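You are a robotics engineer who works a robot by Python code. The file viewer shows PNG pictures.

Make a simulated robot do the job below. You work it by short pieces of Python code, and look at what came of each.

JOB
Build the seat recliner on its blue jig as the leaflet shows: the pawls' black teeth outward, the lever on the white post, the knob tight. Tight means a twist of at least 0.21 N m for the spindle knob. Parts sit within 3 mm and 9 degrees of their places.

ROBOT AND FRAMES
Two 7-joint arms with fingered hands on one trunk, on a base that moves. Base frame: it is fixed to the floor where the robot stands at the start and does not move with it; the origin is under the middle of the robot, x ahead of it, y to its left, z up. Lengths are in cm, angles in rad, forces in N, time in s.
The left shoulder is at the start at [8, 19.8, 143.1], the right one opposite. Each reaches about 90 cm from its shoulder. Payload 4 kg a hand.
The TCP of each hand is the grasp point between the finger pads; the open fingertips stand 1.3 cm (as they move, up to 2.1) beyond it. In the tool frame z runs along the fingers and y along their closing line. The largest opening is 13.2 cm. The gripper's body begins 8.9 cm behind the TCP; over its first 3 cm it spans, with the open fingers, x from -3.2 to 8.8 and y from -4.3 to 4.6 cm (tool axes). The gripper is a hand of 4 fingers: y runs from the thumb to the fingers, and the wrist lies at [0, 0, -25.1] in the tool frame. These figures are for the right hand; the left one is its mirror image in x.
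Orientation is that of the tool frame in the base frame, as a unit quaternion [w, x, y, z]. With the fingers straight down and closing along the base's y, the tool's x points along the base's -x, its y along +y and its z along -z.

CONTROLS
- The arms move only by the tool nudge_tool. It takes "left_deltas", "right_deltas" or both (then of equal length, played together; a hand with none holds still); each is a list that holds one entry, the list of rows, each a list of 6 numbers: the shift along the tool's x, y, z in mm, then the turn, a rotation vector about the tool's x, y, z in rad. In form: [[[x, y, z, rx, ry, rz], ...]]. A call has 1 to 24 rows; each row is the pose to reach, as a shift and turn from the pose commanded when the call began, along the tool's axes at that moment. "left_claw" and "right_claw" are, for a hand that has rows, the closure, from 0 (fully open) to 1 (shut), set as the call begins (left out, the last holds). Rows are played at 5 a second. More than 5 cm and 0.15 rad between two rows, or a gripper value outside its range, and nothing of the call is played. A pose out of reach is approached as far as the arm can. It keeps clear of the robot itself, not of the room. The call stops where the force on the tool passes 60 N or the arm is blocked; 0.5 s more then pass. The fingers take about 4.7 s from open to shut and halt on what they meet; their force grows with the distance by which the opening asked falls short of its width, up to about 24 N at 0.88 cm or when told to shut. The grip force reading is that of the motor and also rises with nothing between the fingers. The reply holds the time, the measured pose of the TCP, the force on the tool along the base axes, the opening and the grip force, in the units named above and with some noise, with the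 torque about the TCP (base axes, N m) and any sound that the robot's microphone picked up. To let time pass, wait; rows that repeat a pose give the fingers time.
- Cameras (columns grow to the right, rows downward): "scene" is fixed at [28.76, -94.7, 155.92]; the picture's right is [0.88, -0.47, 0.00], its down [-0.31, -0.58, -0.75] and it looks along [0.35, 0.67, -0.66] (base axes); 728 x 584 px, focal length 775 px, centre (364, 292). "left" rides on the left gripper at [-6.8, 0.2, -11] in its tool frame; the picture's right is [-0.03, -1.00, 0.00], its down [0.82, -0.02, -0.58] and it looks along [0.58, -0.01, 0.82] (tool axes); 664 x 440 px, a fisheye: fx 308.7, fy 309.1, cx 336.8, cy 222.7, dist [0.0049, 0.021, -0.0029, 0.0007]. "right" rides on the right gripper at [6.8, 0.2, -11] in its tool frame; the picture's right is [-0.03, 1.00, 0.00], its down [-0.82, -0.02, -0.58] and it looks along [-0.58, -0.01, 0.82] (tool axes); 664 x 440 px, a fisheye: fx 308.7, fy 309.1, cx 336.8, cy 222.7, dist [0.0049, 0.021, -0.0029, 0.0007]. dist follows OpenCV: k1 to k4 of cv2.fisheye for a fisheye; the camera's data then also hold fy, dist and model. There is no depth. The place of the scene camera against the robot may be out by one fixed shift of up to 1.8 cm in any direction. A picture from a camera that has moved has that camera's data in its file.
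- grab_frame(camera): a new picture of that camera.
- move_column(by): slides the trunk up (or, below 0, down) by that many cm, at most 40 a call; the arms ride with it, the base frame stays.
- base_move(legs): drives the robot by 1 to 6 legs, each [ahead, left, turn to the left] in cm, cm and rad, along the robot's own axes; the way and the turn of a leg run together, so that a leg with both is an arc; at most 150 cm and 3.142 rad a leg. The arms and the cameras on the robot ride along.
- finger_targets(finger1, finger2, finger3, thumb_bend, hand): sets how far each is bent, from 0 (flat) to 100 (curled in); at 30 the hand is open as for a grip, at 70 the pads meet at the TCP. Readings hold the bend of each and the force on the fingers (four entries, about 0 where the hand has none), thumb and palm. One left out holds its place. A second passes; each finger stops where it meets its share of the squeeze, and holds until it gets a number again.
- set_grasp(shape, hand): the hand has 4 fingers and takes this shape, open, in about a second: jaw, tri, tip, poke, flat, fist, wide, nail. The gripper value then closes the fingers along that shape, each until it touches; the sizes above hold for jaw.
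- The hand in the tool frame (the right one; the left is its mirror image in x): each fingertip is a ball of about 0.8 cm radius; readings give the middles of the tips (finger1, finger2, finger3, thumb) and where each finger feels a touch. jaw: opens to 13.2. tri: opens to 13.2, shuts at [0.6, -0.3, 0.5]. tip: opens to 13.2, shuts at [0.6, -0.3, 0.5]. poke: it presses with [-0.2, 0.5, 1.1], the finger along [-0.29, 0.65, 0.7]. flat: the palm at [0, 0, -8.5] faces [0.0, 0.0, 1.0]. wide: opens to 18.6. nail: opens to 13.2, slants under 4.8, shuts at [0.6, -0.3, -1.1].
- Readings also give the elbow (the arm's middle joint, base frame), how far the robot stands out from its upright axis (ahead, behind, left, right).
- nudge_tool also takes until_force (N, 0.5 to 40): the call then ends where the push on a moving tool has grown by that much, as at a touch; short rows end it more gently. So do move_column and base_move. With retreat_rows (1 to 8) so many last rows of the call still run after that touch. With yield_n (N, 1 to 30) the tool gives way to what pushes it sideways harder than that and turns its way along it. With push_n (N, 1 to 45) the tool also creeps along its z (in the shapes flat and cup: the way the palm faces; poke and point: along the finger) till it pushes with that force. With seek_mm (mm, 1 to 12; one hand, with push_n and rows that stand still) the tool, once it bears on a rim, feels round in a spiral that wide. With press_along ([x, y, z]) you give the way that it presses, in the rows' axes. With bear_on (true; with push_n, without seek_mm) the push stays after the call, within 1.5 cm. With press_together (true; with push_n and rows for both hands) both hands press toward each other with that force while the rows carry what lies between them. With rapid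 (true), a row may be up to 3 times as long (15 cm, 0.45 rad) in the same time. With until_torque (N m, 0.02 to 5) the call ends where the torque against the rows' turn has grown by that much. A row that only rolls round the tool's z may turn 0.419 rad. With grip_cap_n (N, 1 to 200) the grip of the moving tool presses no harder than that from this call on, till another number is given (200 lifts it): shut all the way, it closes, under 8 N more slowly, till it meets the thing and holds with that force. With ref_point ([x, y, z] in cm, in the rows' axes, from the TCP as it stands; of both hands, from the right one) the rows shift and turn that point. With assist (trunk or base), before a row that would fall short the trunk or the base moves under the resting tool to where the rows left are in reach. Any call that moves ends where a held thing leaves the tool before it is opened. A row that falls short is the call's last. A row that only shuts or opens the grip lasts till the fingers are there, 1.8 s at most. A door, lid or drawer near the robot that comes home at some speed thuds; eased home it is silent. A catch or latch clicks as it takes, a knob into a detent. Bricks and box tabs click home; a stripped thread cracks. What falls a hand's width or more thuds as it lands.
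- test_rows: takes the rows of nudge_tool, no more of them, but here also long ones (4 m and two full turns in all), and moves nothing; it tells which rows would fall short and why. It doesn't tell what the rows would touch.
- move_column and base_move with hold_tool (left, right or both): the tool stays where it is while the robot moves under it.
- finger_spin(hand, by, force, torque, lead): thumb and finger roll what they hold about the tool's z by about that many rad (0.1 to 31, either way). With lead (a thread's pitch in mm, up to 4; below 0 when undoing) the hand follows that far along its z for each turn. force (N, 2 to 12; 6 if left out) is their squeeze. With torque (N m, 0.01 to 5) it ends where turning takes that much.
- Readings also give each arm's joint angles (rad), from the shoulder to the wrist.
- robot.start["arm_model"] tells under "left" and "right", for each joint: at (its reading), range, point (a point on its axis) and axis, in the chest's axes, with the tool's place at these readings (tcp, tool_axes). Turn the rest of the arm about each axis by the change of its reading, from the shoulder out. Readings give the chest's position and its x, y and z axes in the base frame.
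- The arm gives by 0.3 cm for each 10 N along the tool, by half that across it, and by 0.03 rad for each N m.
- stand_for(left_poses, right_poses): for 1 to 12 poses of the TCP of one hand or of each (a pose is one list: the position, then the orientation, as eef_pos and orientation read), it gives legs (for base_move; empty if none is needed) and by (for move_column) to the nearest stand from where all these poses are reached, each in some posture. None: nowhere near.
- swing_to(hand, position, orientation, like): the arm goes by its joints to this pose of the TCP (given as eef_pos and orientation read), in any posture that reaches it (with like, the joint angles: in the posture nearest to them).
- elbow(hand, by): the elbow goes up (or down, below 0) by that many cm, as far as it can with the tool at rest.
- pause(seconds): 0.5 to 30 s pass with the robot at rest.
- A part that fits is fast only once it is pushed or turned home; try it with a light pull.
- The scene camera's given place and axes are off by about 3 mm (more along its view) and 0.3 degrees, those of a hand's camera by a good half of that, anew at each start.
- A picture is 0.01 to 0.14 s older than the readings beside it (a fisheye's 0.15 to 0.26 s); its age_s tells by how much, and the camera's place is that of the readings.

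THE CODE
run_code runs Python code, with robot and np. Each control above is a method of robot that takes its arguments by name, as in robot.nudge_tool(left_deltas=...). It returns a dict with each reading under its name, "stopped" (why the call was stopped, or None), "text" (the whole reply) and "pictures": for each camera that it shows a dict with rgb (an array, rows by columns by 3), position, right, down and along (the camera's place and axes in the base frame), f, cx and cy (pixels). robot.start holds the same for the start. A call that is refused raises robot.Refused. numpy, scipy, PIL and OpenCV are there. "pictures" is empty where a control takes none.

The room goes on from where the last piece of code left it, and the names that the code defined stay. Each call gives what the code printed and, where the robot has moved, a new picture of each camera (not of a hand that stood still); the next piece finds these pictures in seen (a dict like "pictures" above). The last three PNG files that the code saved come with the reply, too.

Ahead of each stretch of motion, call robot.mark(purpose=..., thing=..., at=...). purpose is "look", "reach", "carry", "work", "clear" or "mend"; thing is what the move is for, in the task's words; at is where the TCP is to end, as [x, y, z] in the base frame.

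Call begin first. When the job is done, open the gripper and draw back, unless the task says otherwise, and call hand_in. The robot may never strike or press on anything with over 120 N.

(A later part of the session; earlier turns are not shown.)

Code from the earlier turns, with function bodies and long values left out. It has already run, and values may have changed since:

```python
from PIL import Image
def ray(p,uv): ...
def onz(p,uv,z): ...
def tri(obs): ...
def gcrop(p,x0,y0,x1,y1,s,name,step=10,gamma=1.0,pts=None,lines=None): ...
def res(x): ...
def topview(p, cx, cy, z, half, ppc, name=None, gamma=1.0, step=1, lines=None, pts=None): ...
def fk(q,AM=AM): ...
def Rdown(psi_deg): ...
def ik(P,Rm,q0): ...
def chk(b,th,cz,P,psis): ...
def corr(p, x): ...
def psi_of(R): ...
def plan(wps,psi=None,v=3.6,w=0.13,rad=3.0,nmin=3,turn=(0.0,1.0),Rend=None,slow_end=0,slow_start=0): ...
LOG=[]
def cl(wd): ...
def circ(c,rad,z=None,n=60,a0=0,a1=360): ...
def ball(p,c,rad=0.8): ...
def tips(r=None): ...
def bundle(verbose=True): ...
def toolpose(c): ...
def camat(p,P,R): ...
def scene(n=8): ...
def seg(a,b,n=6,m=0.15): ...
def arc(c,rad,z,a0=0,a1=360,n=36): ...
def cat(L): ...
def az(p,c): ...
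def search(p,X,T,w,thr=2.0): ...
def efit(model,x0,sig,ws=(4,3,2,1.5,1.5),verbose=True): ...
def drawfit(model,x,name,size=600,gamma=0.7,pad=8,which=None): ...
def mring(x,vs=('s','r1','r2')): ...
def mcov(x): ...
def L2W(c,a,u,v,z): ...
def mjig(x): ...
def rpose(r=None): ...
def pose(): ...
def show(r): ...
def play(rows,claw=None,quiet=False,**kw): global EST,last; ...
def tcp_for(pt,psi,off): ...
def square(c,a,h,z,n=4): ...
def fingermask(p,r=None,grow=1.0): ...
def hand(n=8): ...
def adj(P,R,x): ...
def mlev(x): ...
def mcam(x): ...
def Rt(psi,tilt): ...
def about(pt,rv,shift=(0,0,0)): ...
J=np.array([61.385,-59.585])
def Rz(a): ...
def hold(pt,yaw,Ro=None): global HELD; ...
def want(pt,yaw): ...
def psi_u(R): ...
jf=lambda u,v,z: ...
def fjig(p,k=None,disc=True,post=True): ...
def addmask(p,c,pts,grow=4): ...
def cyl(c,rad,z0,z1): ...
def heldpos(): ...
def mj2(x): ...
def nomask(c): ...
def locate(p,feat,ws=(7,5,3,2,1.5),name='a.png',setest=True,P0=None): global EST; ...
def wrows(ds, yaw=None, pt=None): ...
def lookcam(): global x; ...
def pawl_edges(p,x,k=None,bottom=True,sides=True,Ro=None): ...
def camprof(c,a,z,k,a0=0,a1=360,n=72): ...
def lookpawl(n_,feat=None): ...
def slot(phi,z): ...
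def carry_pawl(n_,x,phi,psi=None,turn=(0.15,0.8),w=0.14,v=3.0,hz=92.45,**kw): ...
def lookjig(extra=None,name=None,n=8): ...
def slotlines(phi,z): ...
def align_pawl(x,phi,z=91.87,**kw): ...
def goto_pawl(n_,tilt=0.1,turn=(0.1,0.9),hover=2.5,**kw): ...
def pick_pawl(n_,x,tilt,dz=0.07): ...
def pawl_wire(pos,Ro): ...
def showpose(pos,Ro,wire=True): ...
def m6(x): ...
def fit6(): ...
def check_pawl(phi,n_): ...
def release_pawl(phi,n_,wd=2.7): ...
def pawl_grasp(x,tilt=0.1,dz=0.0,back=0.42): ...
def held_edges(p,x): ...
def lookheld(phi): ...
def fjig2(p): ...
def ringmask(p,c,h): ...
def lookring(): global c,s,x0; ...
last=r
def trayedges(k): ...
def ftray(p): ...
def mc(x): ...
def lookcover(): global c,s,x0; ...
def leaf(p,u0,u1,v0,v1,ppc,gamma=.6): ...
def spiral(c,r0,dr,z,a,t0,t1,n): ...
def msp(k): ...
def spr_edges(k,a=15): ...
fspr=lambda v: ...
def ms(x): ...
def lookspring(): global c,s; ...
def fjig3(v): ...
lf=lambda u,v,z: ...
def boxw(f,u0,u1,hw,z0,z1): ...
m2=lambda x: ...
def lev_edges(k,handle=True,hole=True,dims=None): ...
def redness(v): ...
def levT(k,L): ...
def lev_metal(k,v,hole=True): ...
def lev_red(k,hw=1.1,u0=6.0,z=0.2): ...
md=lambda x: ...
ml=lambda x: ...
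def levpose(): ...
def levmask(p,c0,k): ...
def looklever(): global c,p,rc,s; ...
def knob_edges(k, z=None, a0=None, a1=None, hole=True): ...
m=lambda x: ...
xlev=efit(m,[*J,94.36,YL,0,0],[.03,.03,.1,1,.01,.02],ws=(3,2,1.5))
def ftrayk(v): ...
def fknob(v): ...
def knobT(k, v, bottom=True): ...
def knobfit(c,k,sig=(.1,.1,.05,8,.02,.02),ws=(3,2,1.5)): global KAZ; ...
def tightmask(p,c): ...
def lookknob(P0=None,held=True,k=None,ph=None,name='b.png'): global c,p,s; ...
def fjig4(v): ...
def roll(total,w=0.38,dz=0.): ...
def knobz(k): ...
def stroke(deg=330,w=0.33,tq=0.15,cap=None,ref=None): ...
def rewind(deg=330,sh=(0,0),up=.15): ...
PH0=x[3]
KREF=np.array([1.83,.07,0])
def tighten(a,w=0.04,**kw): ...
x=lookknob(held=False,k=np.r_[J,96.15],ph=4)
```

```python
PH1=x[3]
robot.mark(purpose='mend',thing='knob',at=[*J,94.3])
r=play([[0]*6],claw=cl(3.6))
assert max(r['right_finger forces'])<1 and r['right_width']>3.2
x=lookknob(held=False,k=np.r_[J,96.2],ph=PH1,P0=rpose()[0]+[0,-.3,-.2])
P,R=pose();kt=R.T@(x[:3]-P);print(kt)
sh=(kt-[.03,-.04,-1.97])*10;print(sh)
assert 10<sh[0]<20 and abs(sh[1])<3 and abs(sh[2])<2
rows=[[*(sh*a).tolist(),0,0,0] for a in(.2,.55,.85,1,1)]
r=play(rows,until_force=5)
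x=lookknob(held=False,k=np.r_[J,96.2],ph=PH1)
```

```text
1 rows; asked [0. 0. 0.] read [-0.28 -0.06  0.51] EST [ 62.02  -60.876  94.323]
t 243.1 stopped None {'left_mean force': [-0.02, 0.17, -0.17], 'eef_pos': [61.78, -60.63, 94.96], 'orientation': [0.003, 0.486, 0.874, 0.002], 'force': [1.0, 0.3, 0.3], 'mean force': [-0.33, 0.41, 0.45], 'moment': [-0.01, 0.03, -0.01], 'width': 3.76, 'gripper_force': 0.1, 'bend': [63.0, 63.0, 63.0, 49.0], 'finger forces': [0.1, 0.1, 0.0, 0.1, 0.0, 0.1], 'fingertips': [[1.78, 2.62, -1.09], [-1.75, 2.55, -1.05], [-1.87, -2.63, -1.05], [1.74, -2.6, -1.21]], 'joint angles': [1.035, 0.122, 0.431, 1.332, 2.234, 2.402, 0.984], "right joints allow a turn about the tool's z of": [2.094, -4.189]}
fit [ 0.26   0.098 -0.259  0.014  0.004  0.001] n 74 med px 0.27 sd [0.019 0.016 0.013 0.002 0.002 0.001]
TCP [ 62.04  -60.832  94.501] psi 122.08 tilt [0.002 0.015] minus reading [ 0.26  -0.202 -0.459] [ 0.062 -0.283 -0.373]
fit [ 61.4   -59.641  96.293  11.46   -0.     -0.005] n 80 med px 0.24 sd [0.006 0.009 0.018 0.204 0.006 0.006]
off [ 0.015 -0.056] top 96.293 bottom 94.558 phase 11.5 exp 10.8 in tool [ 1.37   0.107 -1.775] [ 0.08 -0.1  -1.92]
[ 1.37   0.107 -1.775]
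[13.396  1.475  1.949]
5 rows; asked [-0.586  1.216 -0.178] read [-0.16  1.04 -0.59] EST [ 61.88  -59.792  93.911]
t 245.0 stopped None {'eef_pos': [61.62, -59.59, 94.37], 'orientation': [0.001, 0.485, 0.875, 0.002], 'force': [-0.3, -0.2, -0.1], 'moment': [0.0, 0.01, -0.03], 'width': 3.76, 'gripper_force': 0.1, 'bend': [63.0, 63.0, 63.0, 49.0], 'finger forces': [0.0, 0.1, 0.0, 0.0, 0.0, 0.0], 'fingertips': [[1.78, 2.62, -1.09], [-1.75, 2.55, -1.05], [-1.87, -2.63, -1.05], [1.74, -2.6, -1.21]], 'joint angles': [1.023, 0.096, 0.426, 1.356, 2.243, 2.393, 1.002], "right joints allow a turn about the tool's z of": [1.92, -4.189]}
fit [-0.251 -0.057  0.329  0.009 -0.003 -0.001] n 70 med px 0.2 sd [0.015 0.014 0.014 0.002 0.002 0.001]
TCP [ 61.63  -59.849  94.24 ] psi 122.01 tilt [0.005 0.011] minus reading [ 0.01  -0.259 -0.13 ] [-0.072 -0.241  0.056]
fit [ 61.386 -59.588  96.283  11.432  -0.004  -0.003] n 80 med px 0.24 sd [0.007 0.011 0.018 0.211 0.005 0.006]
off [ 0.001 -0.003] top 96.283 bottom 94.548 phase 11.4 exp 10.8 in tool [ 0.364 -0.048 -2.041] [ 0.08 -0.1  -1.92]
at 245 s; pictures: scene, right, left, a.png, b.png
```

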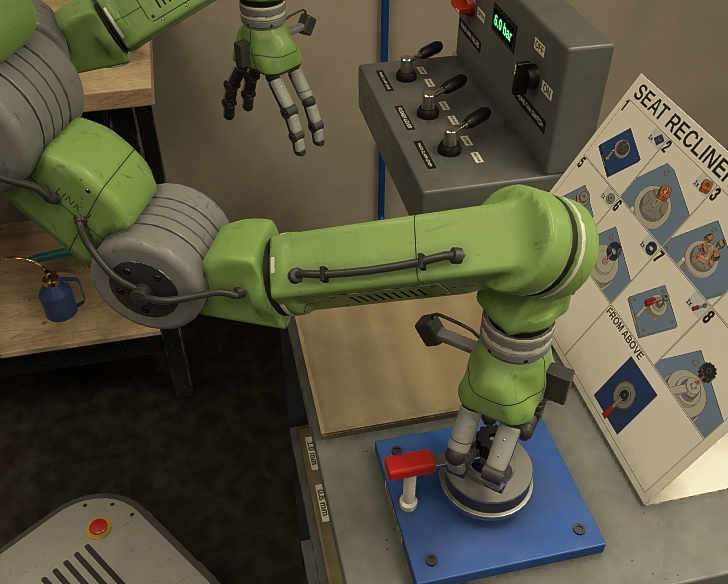

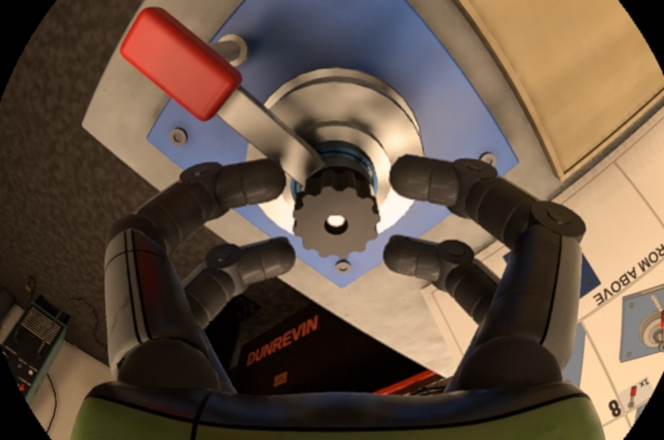

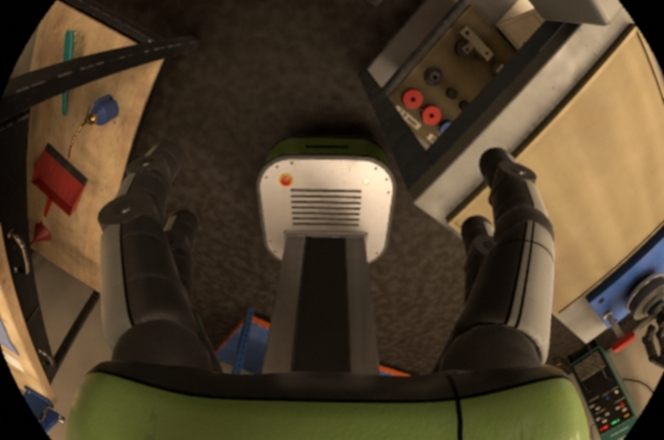

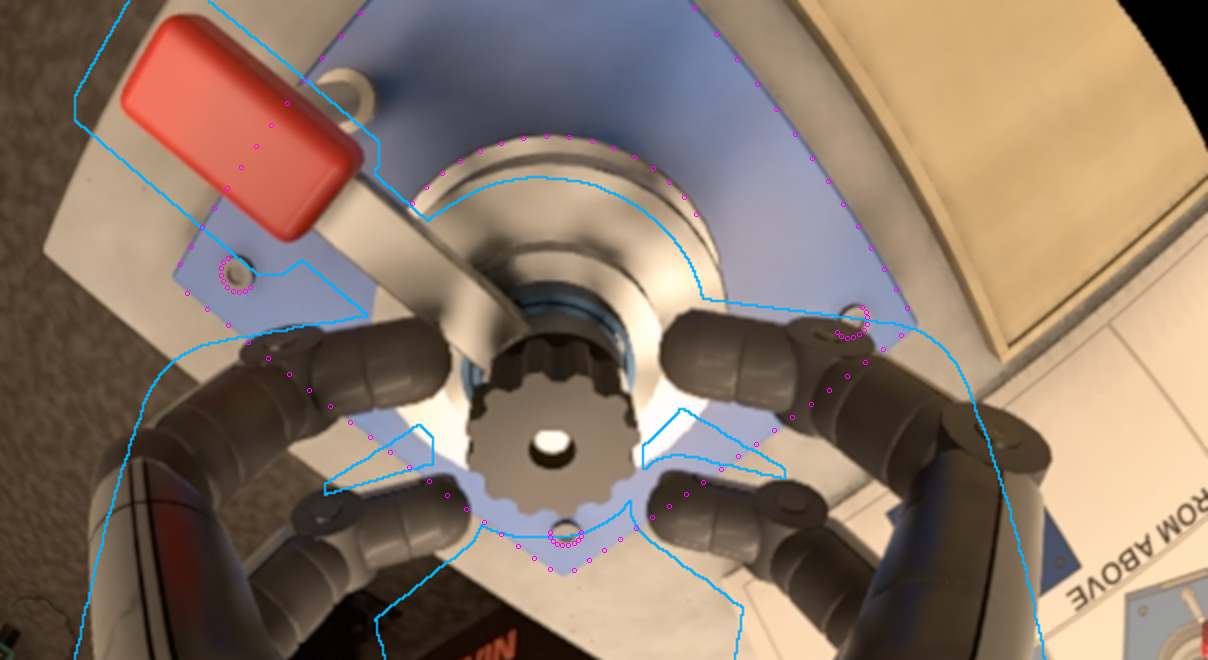

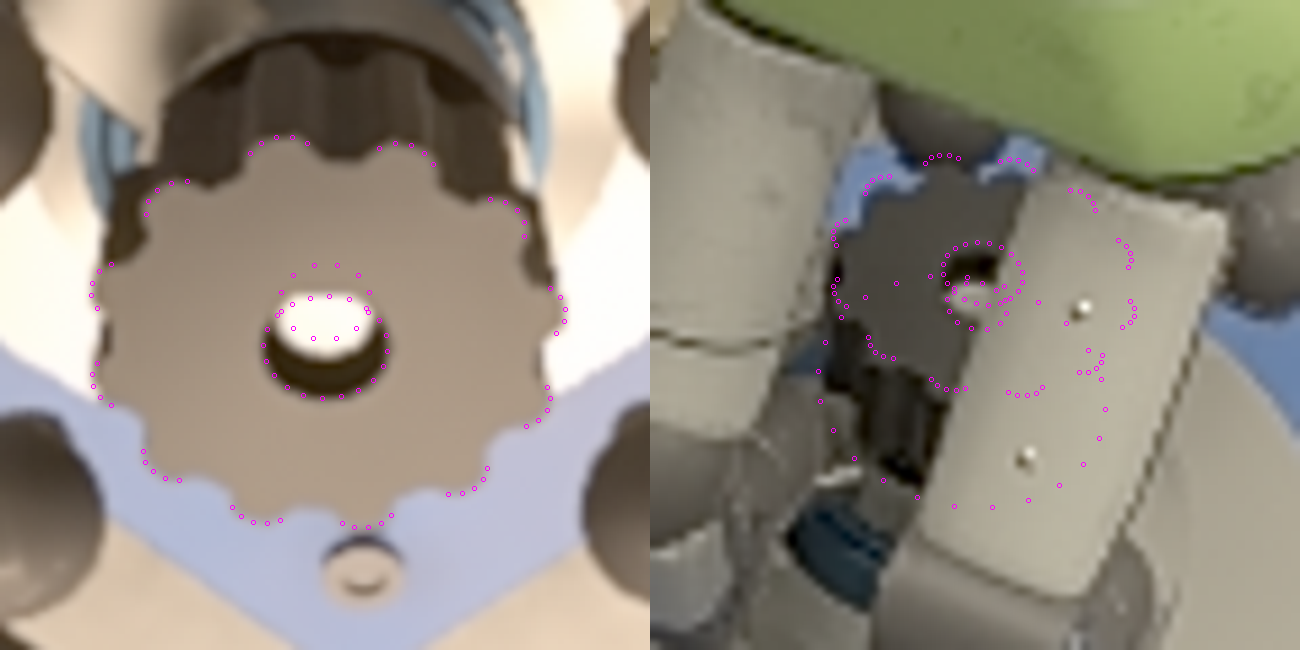

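```python
PH1=x[3]
r=play([[1.8,0,-.2,0,0,0],[3.0,0,-.4,0,0,0],[3.0,0,-.4,0,0,0]],claw=cl(2.2))
x=lookknob(held=False,k=np.r_[J,96.2],ph=PH1)
P,R=pose();kt=R.T@(x[:3]-P);print(kt,last['left_eef_pos'])
assert abs(kt[0]-.04)<.13 and abs(kt[1])<.2 and -2.12<kt[2]<-1.9
r=play([[0]*6],claw=1,grip_cap_n=13)
```

```text
3 rows; asked [-0.159  0.254  0.042] read [-0.14  0.34 -0.06] EST [ 61.47  -59.595  94.282]
t 246.0 stopped None {'eef_pos': [61.48, -59.25, 94.31], 'orientation': [0.001, 0.485, 0.875, 0.002], 'force': [-0.4, -0.6, 0.1], 'moment': [0.01, -0.01, -0.01], 'width': 2.35, 'gripper_force': 0.1, 'bend': [70.0, 70.0, 70.0, 52.0], 'finger forces': [0.1, 0.1, 0.0, 0.0, 0.0, 0.0], 'fingertips': [[1.75, 1.8, -1.23], [-1.74, 1.8, -1.15], [-1.83, -1.75, -1.21], [1.82, -1.97, -1.14]], 'joint angles': [1.019, 0.086, 0.429, 1.367, 2.239, 2.396, 1.002], "right joints allow a turn about the tool's z of": [1.92, -4.189]}
fit [ 0.095  0.052 -0.088  0.007 -0.001 -0.001] n 67 med px 0.18 sd [0.015 0.013 0.015 0.002 0.002 0.001]
TCP [ 61.565 -59.543  94.194] psi 121.99 tilt [0.004 0.009] minus reading [ 0.085 -0.293 -0.116] [-0.056 -0.188  0.016]
fit [ 61.387 -59.571  96.297  11.309  -0.007   0.002] n 80 med px 0.3 sd [0.007 0.012 0.019 0.223 0.005 0.006]
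off [0.002 0.014] top 96.297 bottom 94.562 phase 11.3 exp 11.4 in tool [ 0.083 -0.148 -2.104] [ 0.08 -0.1  -1.92]
[ 0.083 -0.148 -2.104] [63.72, -0.39, 99.97]
1 rows; asked [0. 0. 0.] read [ 0.03 -0.07 -0.02] EST [ 61.565 -59.543  94.194]
t 247.8 stopped None {'left_mean force': [-0.05, 0.03, 0.08], 'eef_pos': [61.51, -59.32, 94.29], 'orientation': [0.0, 0.484, 0.875, 0.001], 'force': [0.3, -2.4, 0.1], 'mean force': [-0.45, -1.47, 0.39], 'moment': [0.08, 0.03, 0.0], 'width': 0.55, 'gripper_force': 13.2, 'bend': [74.0, 76.0, 75.0, 57.0], 'finger forces': [12.4, 10.4, 13.3, 0.0, 10.1, 0.2], 'fingertips': [[1.81, 0.99, -1.24], [-1.84, 0.6, -1.23], [-1.78, -0.68, -1.1], [1.69, -1.39, -1.12]], 'touch': [[1.48, 0.8, -1.26], [-1.38, 0.21, -1.23], [-1.41, -0.63, -1.11], [1.42, -1.01, -1.14]], 'joint angles': [1.019, 0.086, 0.429, 1.365, 2.239, 2.395, 1.002], "right joints allow a turn about the tool's z of": [1.92, -4.189]}
at 248 s; pictures: scene, right, a.png, b.png
```

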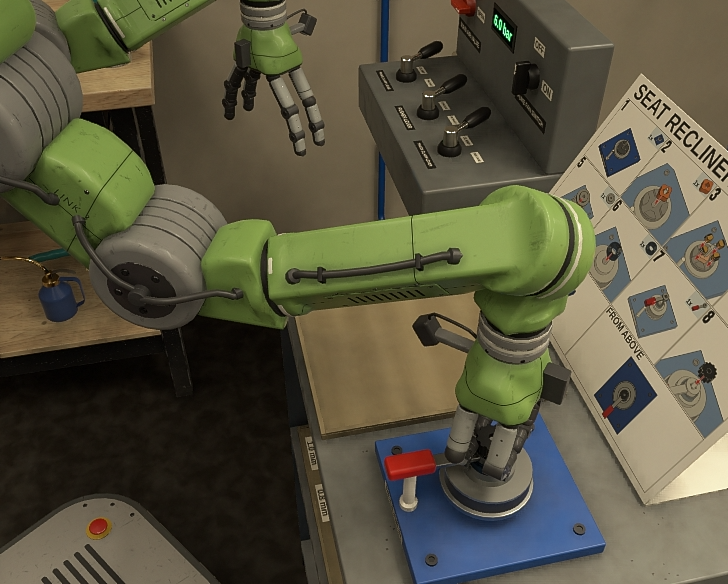

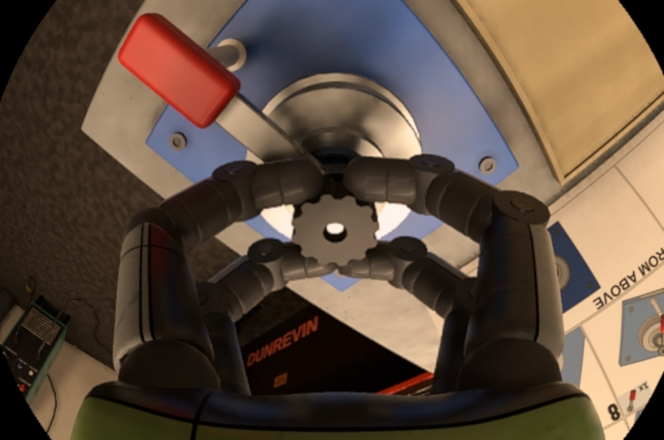

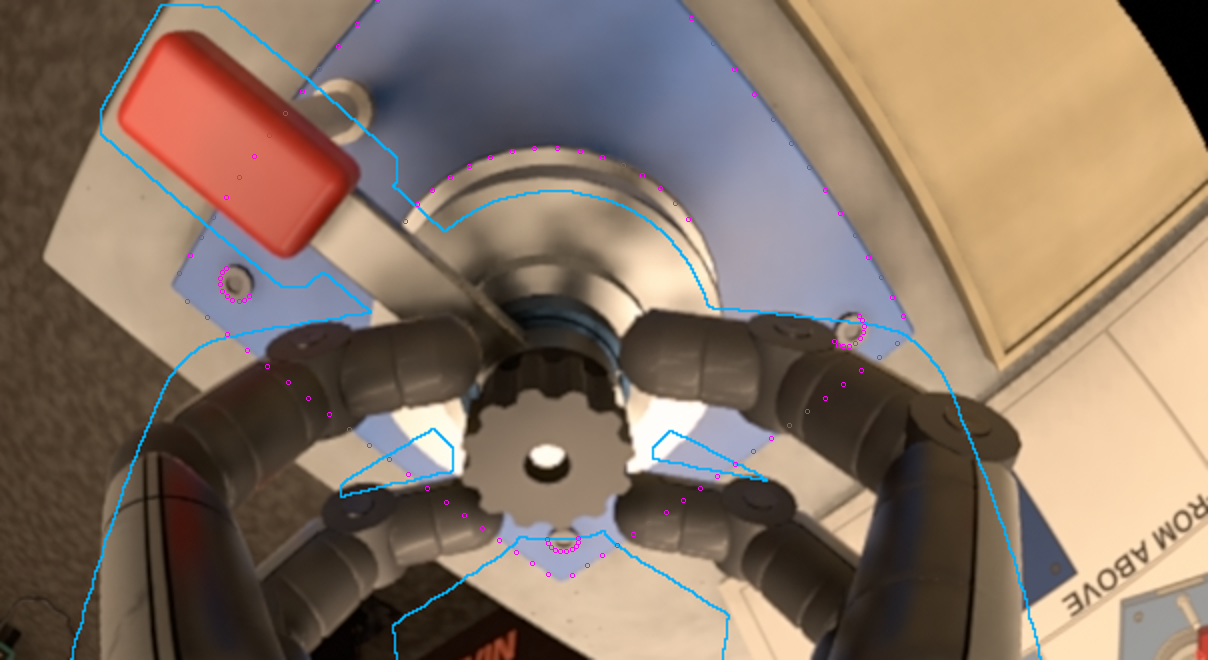

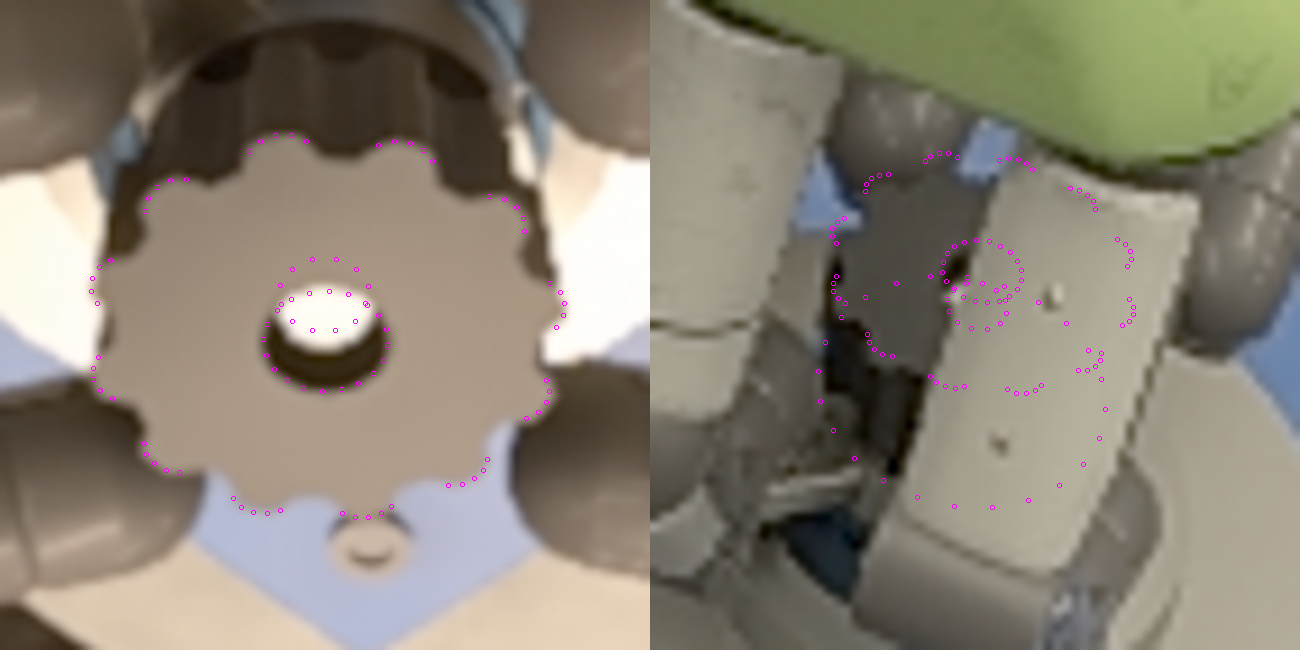

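```python
KREF=np.array([.06,-.1,0])
robot.mark(purpose='work',thing='knob',at=[*J,94.3])
mz=tighten(0.15,grip_cap_n=16)
x=lookknob(held=False,k=np.r_[J,96.2],ph=PH1-2)
```

```text
0.15 psi 113.6 M [0.01, -0.01, 0.16] F [-0.7, 0.2, 0.6] [-1.35  1.18 -0.26] twist about spindle 0.161 [22.0, 14.2, 26.0, 0.0, 15.8, 0.0] [[1.49, 0.62, -1.17], [-1.54, 0.3, -1.26], [-1.54, -0.43, -1.14], [1.39, -1.02, -1.12]] None []
fit [-0.058 -0.058 -0.094  0.002 -0.004  0.005] n 57 med px 0.27 sd [0.017 0.014 0.015 0.002 0.002 0.001]
TCP [ 61.507 -59.601  94.099] psi 113.84 tilt [0.011 0.006] minus reading [-0.003 -0.271 -0.241] [-0.133 -0.197 -0.075]
fit [ 61.338 -59.516  96.279  11.084  -0.017  -0.017] n 80 med px 0.27 sd [0.006 0.013 0.019 0.217 0.005 0.006]
off [-0.047  0.069] top 96.279 bottom 94.544 phase 11.1 exp 9.4 in tool [ 0.148 -0.094 -2.18 ] [ 0.08 -0.1  -1.92]
at 249 s; pictures: scene, right, a.png, b.png
```

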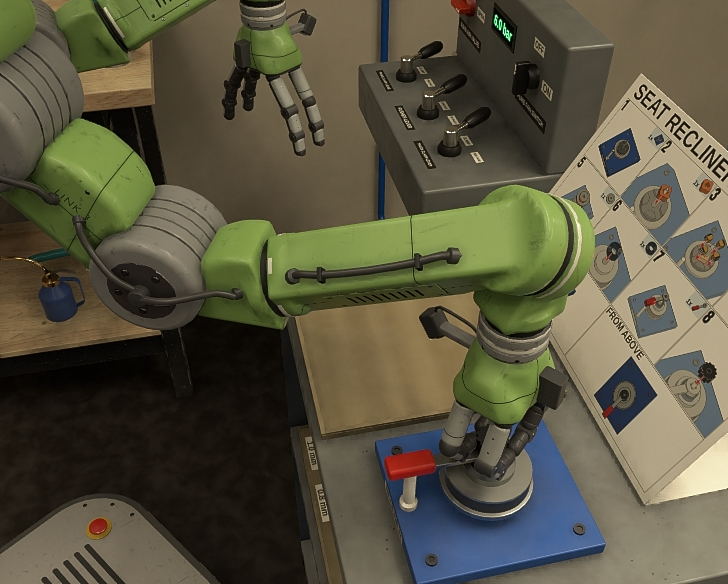

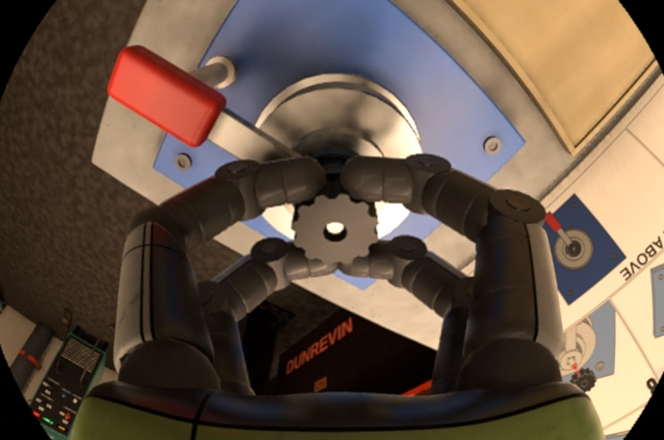

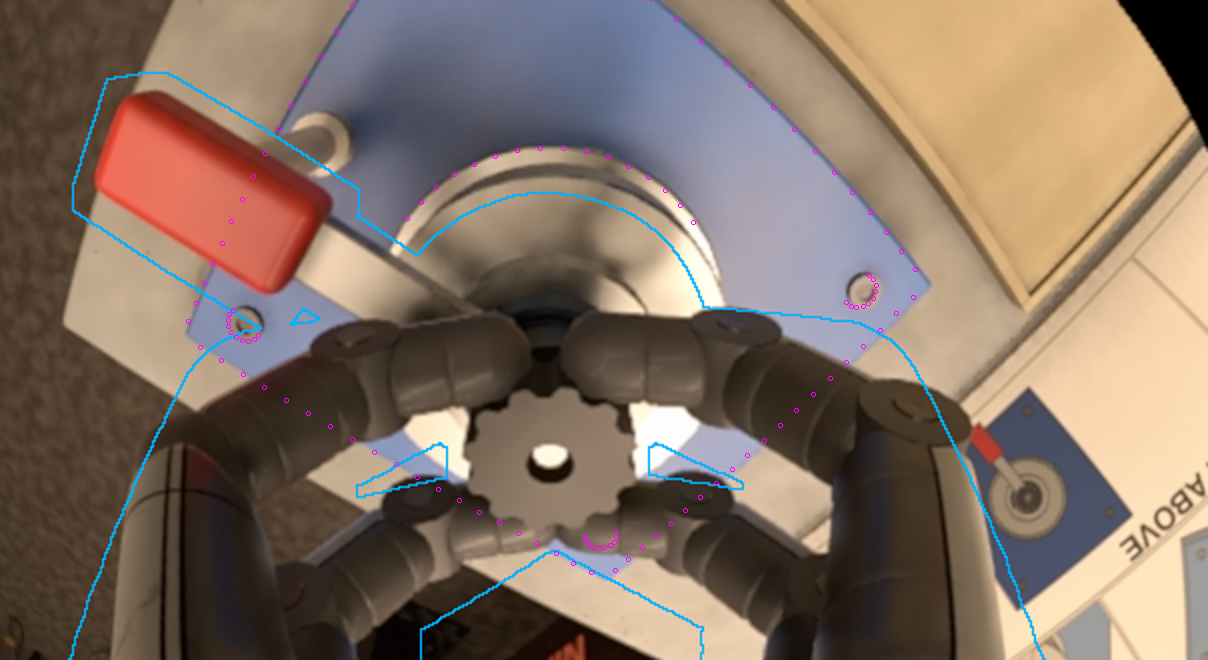

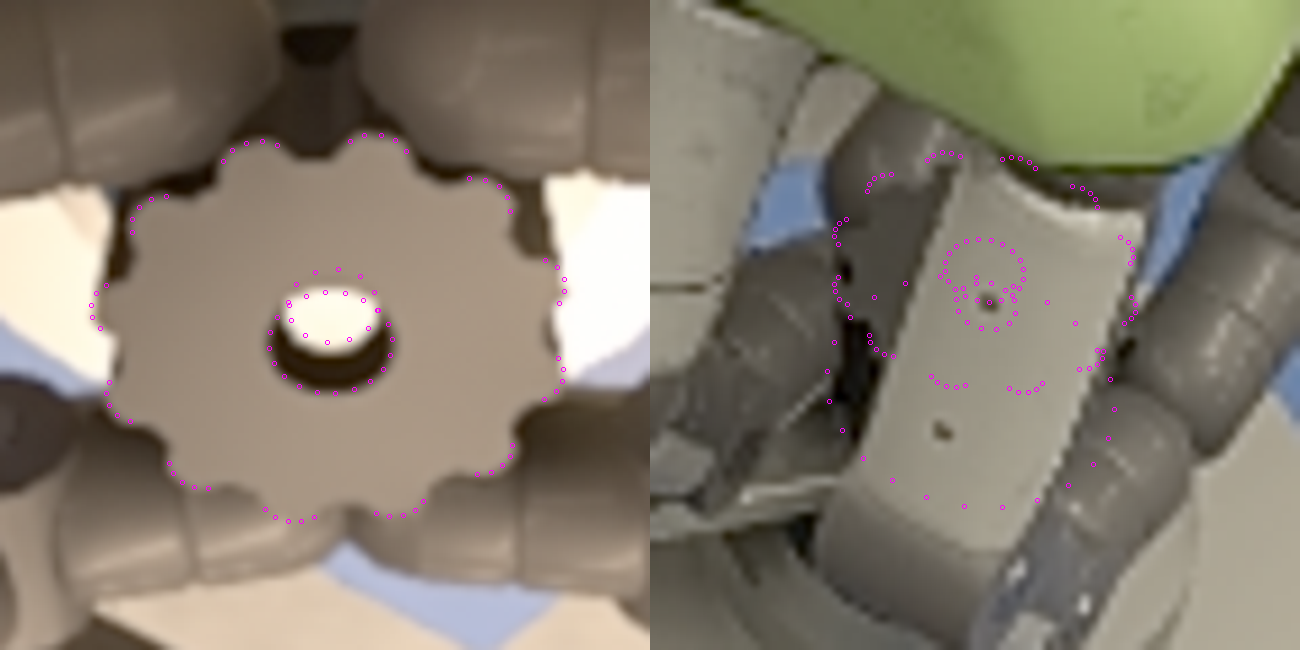

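```python
mz=tighten(0.15)
print(last['right_fingertips'])
x=lookknob(held=False,k=np.r_[J,96.2],ph=PH1-2)
```

```text
0.15 psi 105.1 M [-0.04, 0.02, 0.31] F [1.2, -0.1, -2.0] [ 0.59 -0.54 -0.54] twist about spindle 0.31 [33.9, 16.6, 41.4, 0.1, 14.3, 0.0] [[1.48, 0.61, -1.2], [-1.52, 0.3, -1.15], [-1.51, -0.25, -1.12], [1.39, -0.96, -1.1]] None []
[[1.79, 0.83, -1.19], [-1.84, 0.6, -1.23], [-1.79, -0.51, -1.18], [1.88, -1.19, -1.18]]
fit [-0.004 -0.015 -0.022  0.005 -0.011  0.01 ] n 47 med px 0.21 sd [0.019 0.019 0.026 0.003 0.002 0.002]
TCP [ 61.503 -59.616  94.077] psi 105.56 tilt [0.012 0.006] minus reading [-0.007 -0.276 -0.263] [ 0.105 -0.268 -0.07 ]
fit [ 61.329 -59.539  96.249  10.163  -0.015  -0.011] n 79 med px 0.27 sd [0.005 0.014 0.019 0.234 0.006 0.006]
off [-0.056  0.046] top 96.249 bottom 94.514 phase 10.2 exp 9.4 in tool [ 0.126 -0.119 -2.173] [ 0.08 -0.1  -1.92]
at 251 s; pictures: scene, right, a.png, b.png
```

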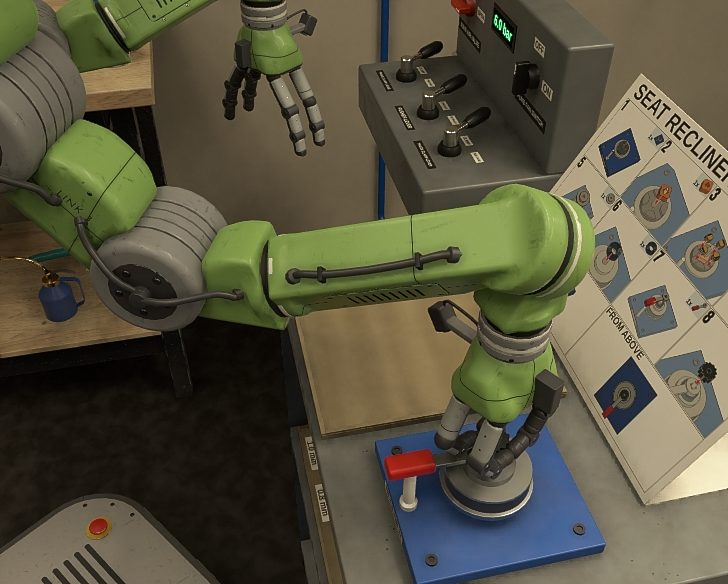

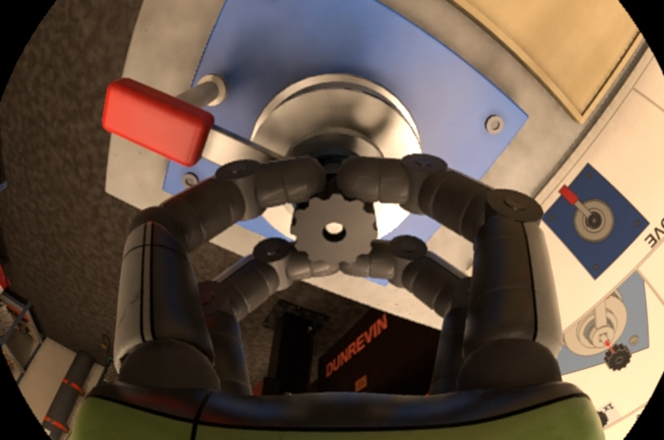

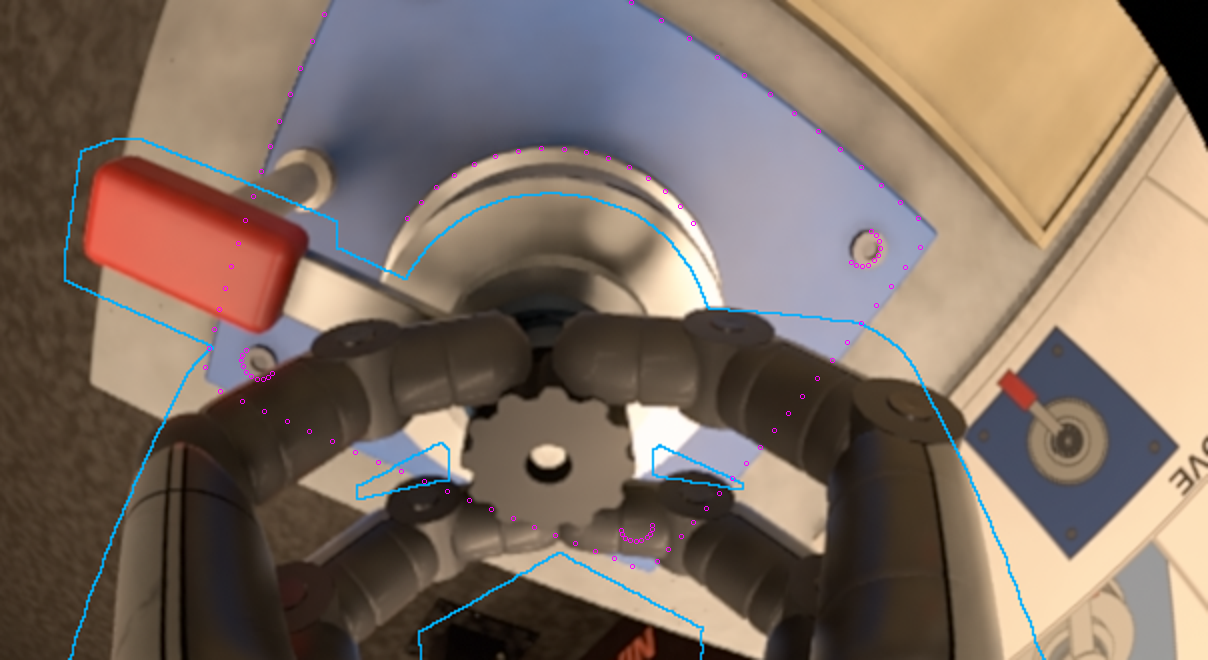

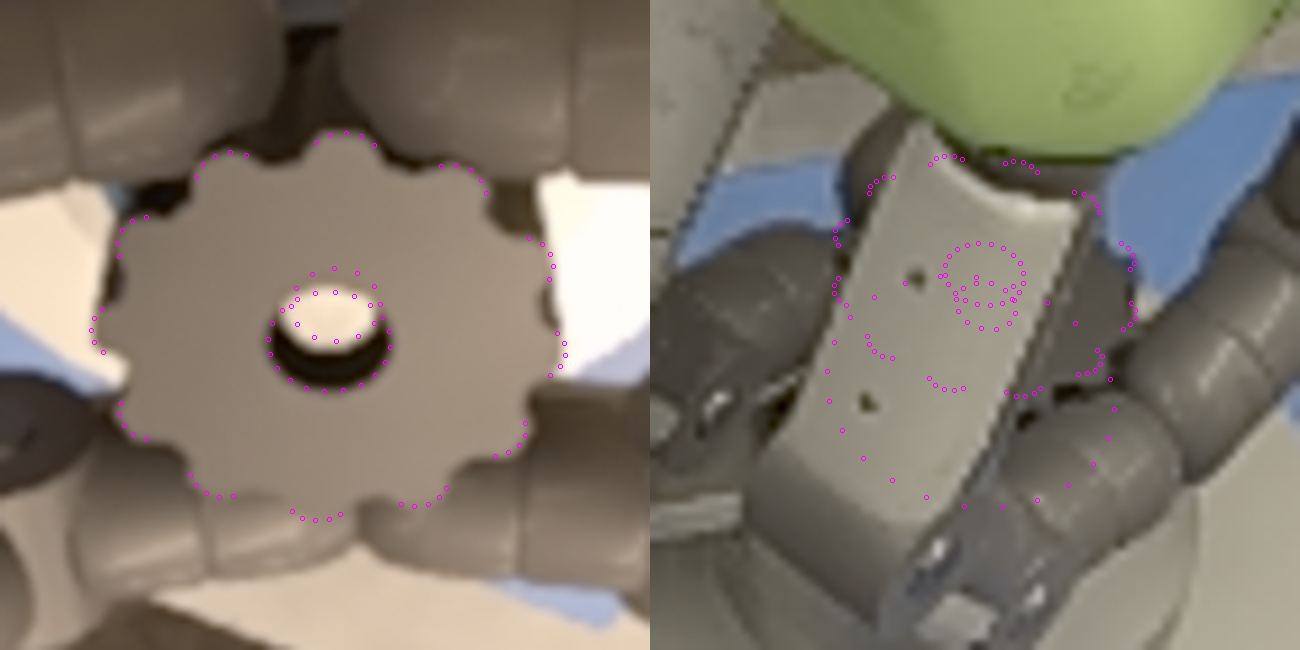

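```python
PH2=x[3]
End=np.array([57.,-48.,106.])
robot.mark(purpose='clear',thing='knob',at=End.tolist())
r=play([[0]*6],claw=cl(3.6))
assert max(r['right_finger forces'])<1 and r['right_width']>2.5
P,R=pose()
rows=plan([P+[0,0,7.5],End],psi=psi_of(R),Rend=Rdown(psi_of(R)),rad=3.5,v=2.2,slow_start=.8);rows.append(rows[-1])
t=robot.test_rows(right_deltas=[rows]);print(len(rows),t['text'])
if 'every row is in reach' in t['text']:
    r=play(rows,claw=0)
```

```text
1 rows; asked [0. 0. 0.] read [-0.03  0.06  0.05] EST [ 61.503 -59.616  94.077]
t 252.4 stopped None {'left_mean force': [0.13, -0.01, 0.03], 'eef_pos': [61.48, -59.28, 94.39], 'orientation': [0.002, 0.612, 0.791, 0.0], 'force': [-0.1, 0.2, 0.7], 'mean force': [0.87, -0.67, -2.36], 'moment': [0.0, 0.01, 0.01], 'width': 3.75, 'gripper_force': 0.1, 'bend': [63.0, 63.0, 63.0, 48.0], 'finger forces': [0.0, 0.1, 0.1, 0.1, 0.0, 0.0], 'fingertips': [[1.76, 2.68, -1.08], [-1.8, 2.6, -1.1], [-1.8, -2.62, -1.06], [1.78, -2.61, -1.06]], 'joint angles': [1.019, 0.101, 0.396, 1.391, 2.222, 2.416, 1.293], "right joints allow a turn about the tool's z of": [1.745, -4.538]}
14 every row is in reach
right fingertips at the last pose, as now bent (base frame): [[59.5, -45.2, 107.3], [60.3, -48.7, 107.3], [55.3, -50.0, 107.4], [54.3, -46.5, 107.4]]
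14 rows; asked [-4.503 11.616 11.923] read [-4.31 11.59 11.89] EST [ 57. -48. 106.]
t 255.8 stopped None {'eef_pos': [57.17, -47.69, 106.28], 'orientation': [-0.004, 0.611, 0.791, -0.007], 'force': [0.1, -0.4, -0.6], 'moment': [-0.06, -0.01, 0.01], 'width': 13.2, 'gripper_force': 0.0, 'bend': [30.0, 30.0, 29.0, 30.0], 'finger forces': [0.0, 0.0, 0.0, 0.0, 0.1, 0.0], 'fingertips': [[1.73, 7.37, 0.49], [-1.75, 7.4, 0.46], [-1.81, -7.39, 0.65], [1.76, -7.33, 0.51]], 'joint angles': [0.813, -0.675, 1.504, 1.19, 1.941, 2.742, 1.227], "right joints allow a turn about the tool's z of": [1.745, -0.524]}
at 256 s; pictures: scene, right
```

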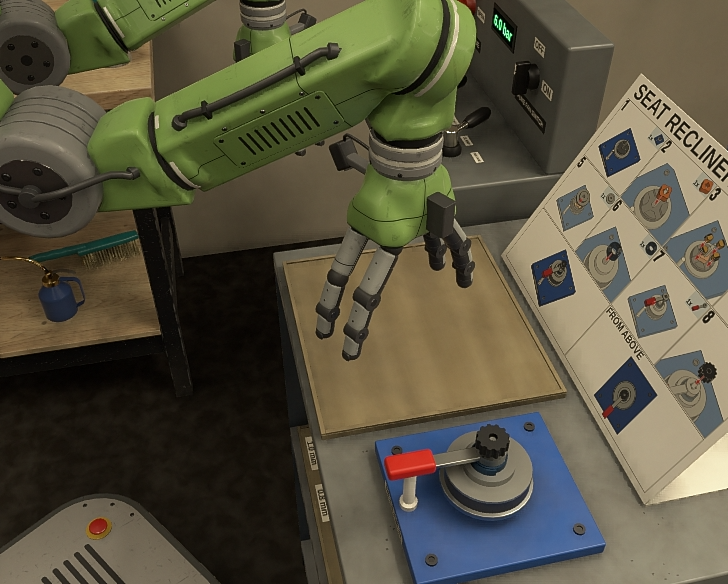

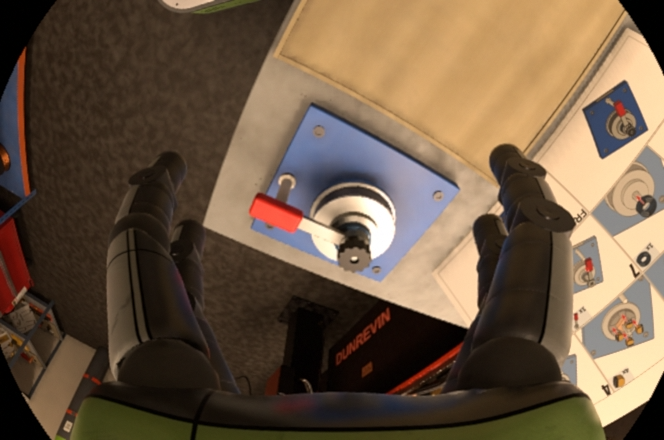

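```python
s=scene(16);p=hand(16)
gcrop(s,375,405,545,530,7,'a.png',step=0,gamma=.7)
gcrop(p,240,160,420,290,6,'b.png',step=0,gamma=.9)
xs=efit(lambda z:[(s,knobT([*J,z[0],z[1],0,0],s,False))],[96.1,PH2],[.2,5],ws=(2,1.5))
rs=redness(s)
xl2=efit(lambda x:[(s,levT(x,[arc([0,0],1.513,0,50,140,10)]+[seg([2.3,.67*w,-.2],[5.6,.67*w,-.2],12,0) for w in(-1,1)]))],xlev,[.02,.02,.1,1,.01,.01],ws=(2,1.5))
print('knob',xs,PH2,'lever',xl2-xlev)
a=robot.start['pictures']['scene']['rgb'].astype(float)
Image.fromarray(np.clip(np.concatenate([a,s['rgb']],1),0,255).astype(np.uint8)).save('c.png')
print([ (q['time_s'],l) for q in LOG for l in q['text'].split('\n') if any(w in l.lower() for w in('sound','crack','thud','click','heard'))])
```

```text
fit [96.101 11.388] n 80 med px 0.09 sd [0.009 0.473]
fit [ 61.362 -59.583  94.359 165.4     0.013   0.003] n 32 med px 0.2 sd [0.019 0.019 0.04  0.456 0.009 0.009]
knob [96.101 11.388] 10.162556684845454 lever [-0.004  0.007  0.024  0.696  0.005  0.002]
[]
at 256 s; pictures: a.png, b.png, c.png
```

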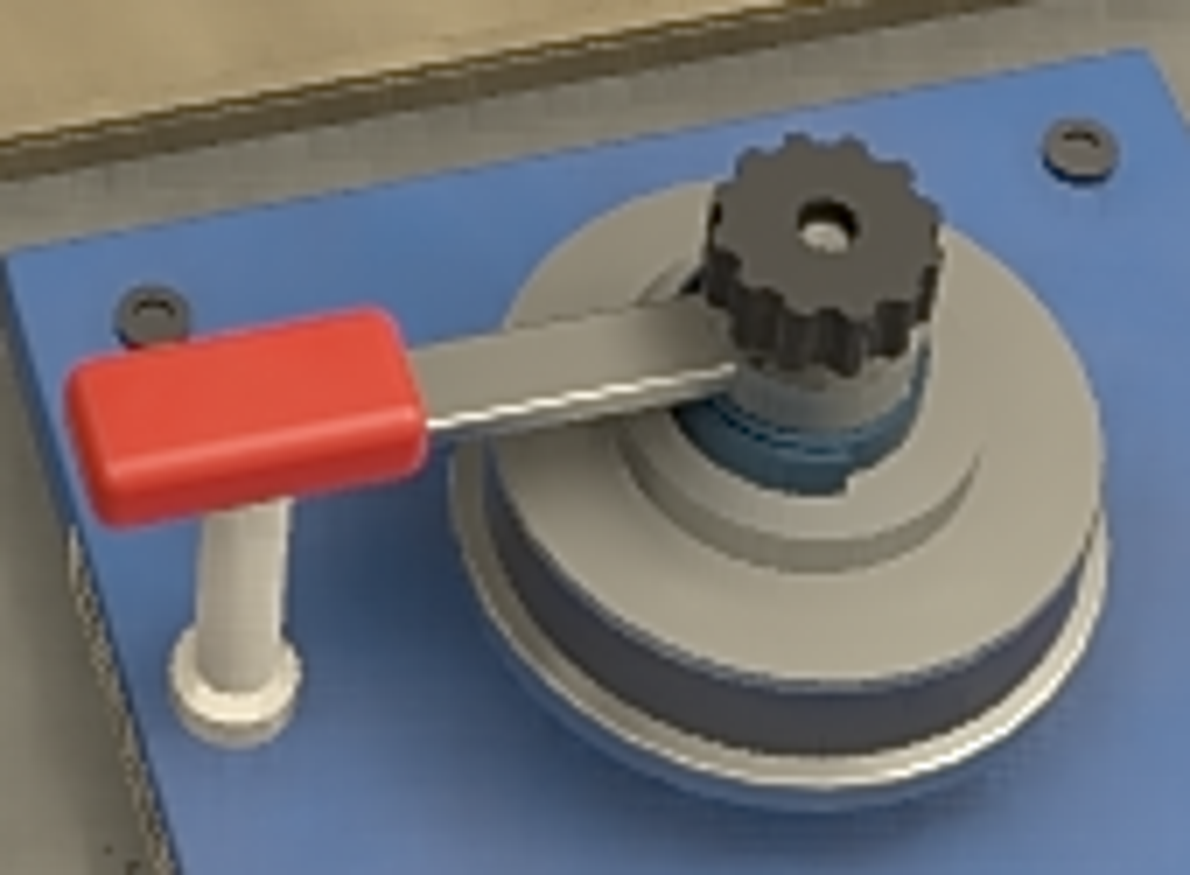

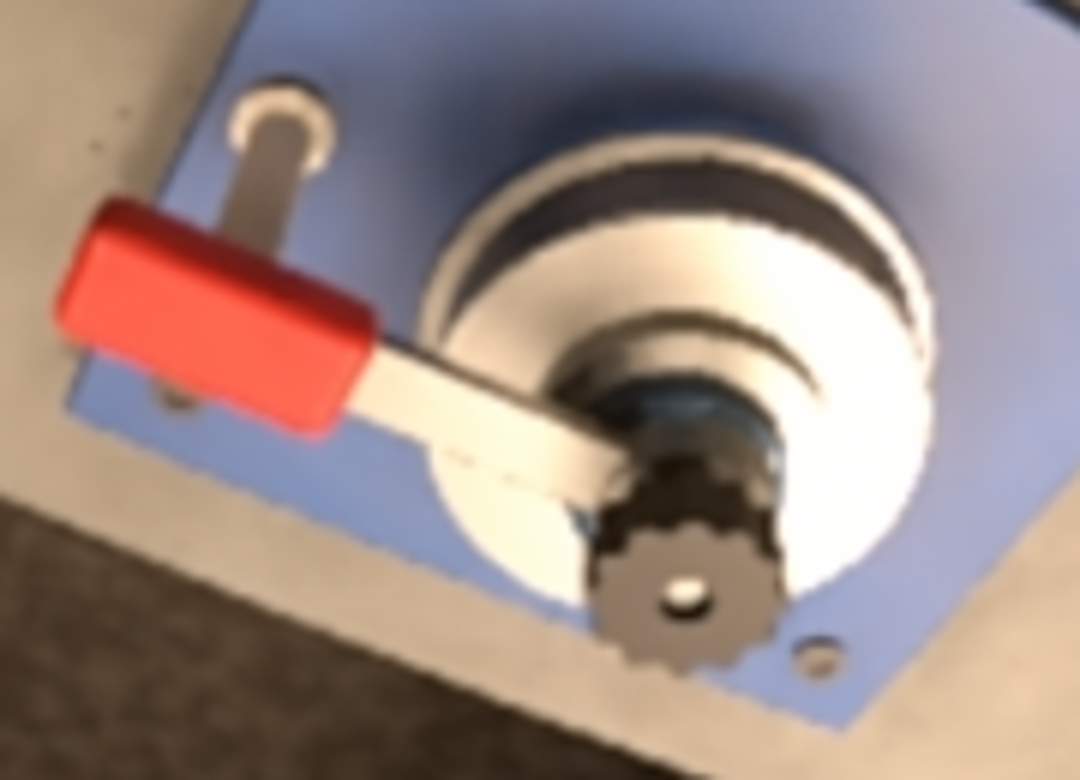

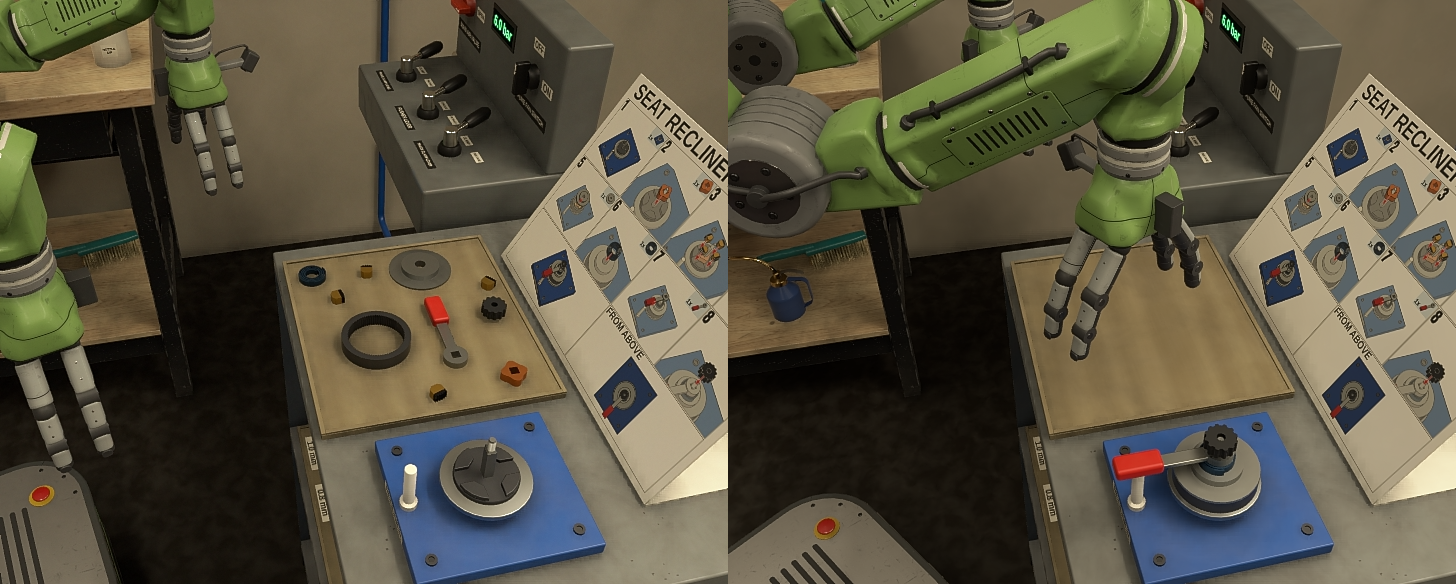

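Request:
hand_in()

```text
Handed in.
```

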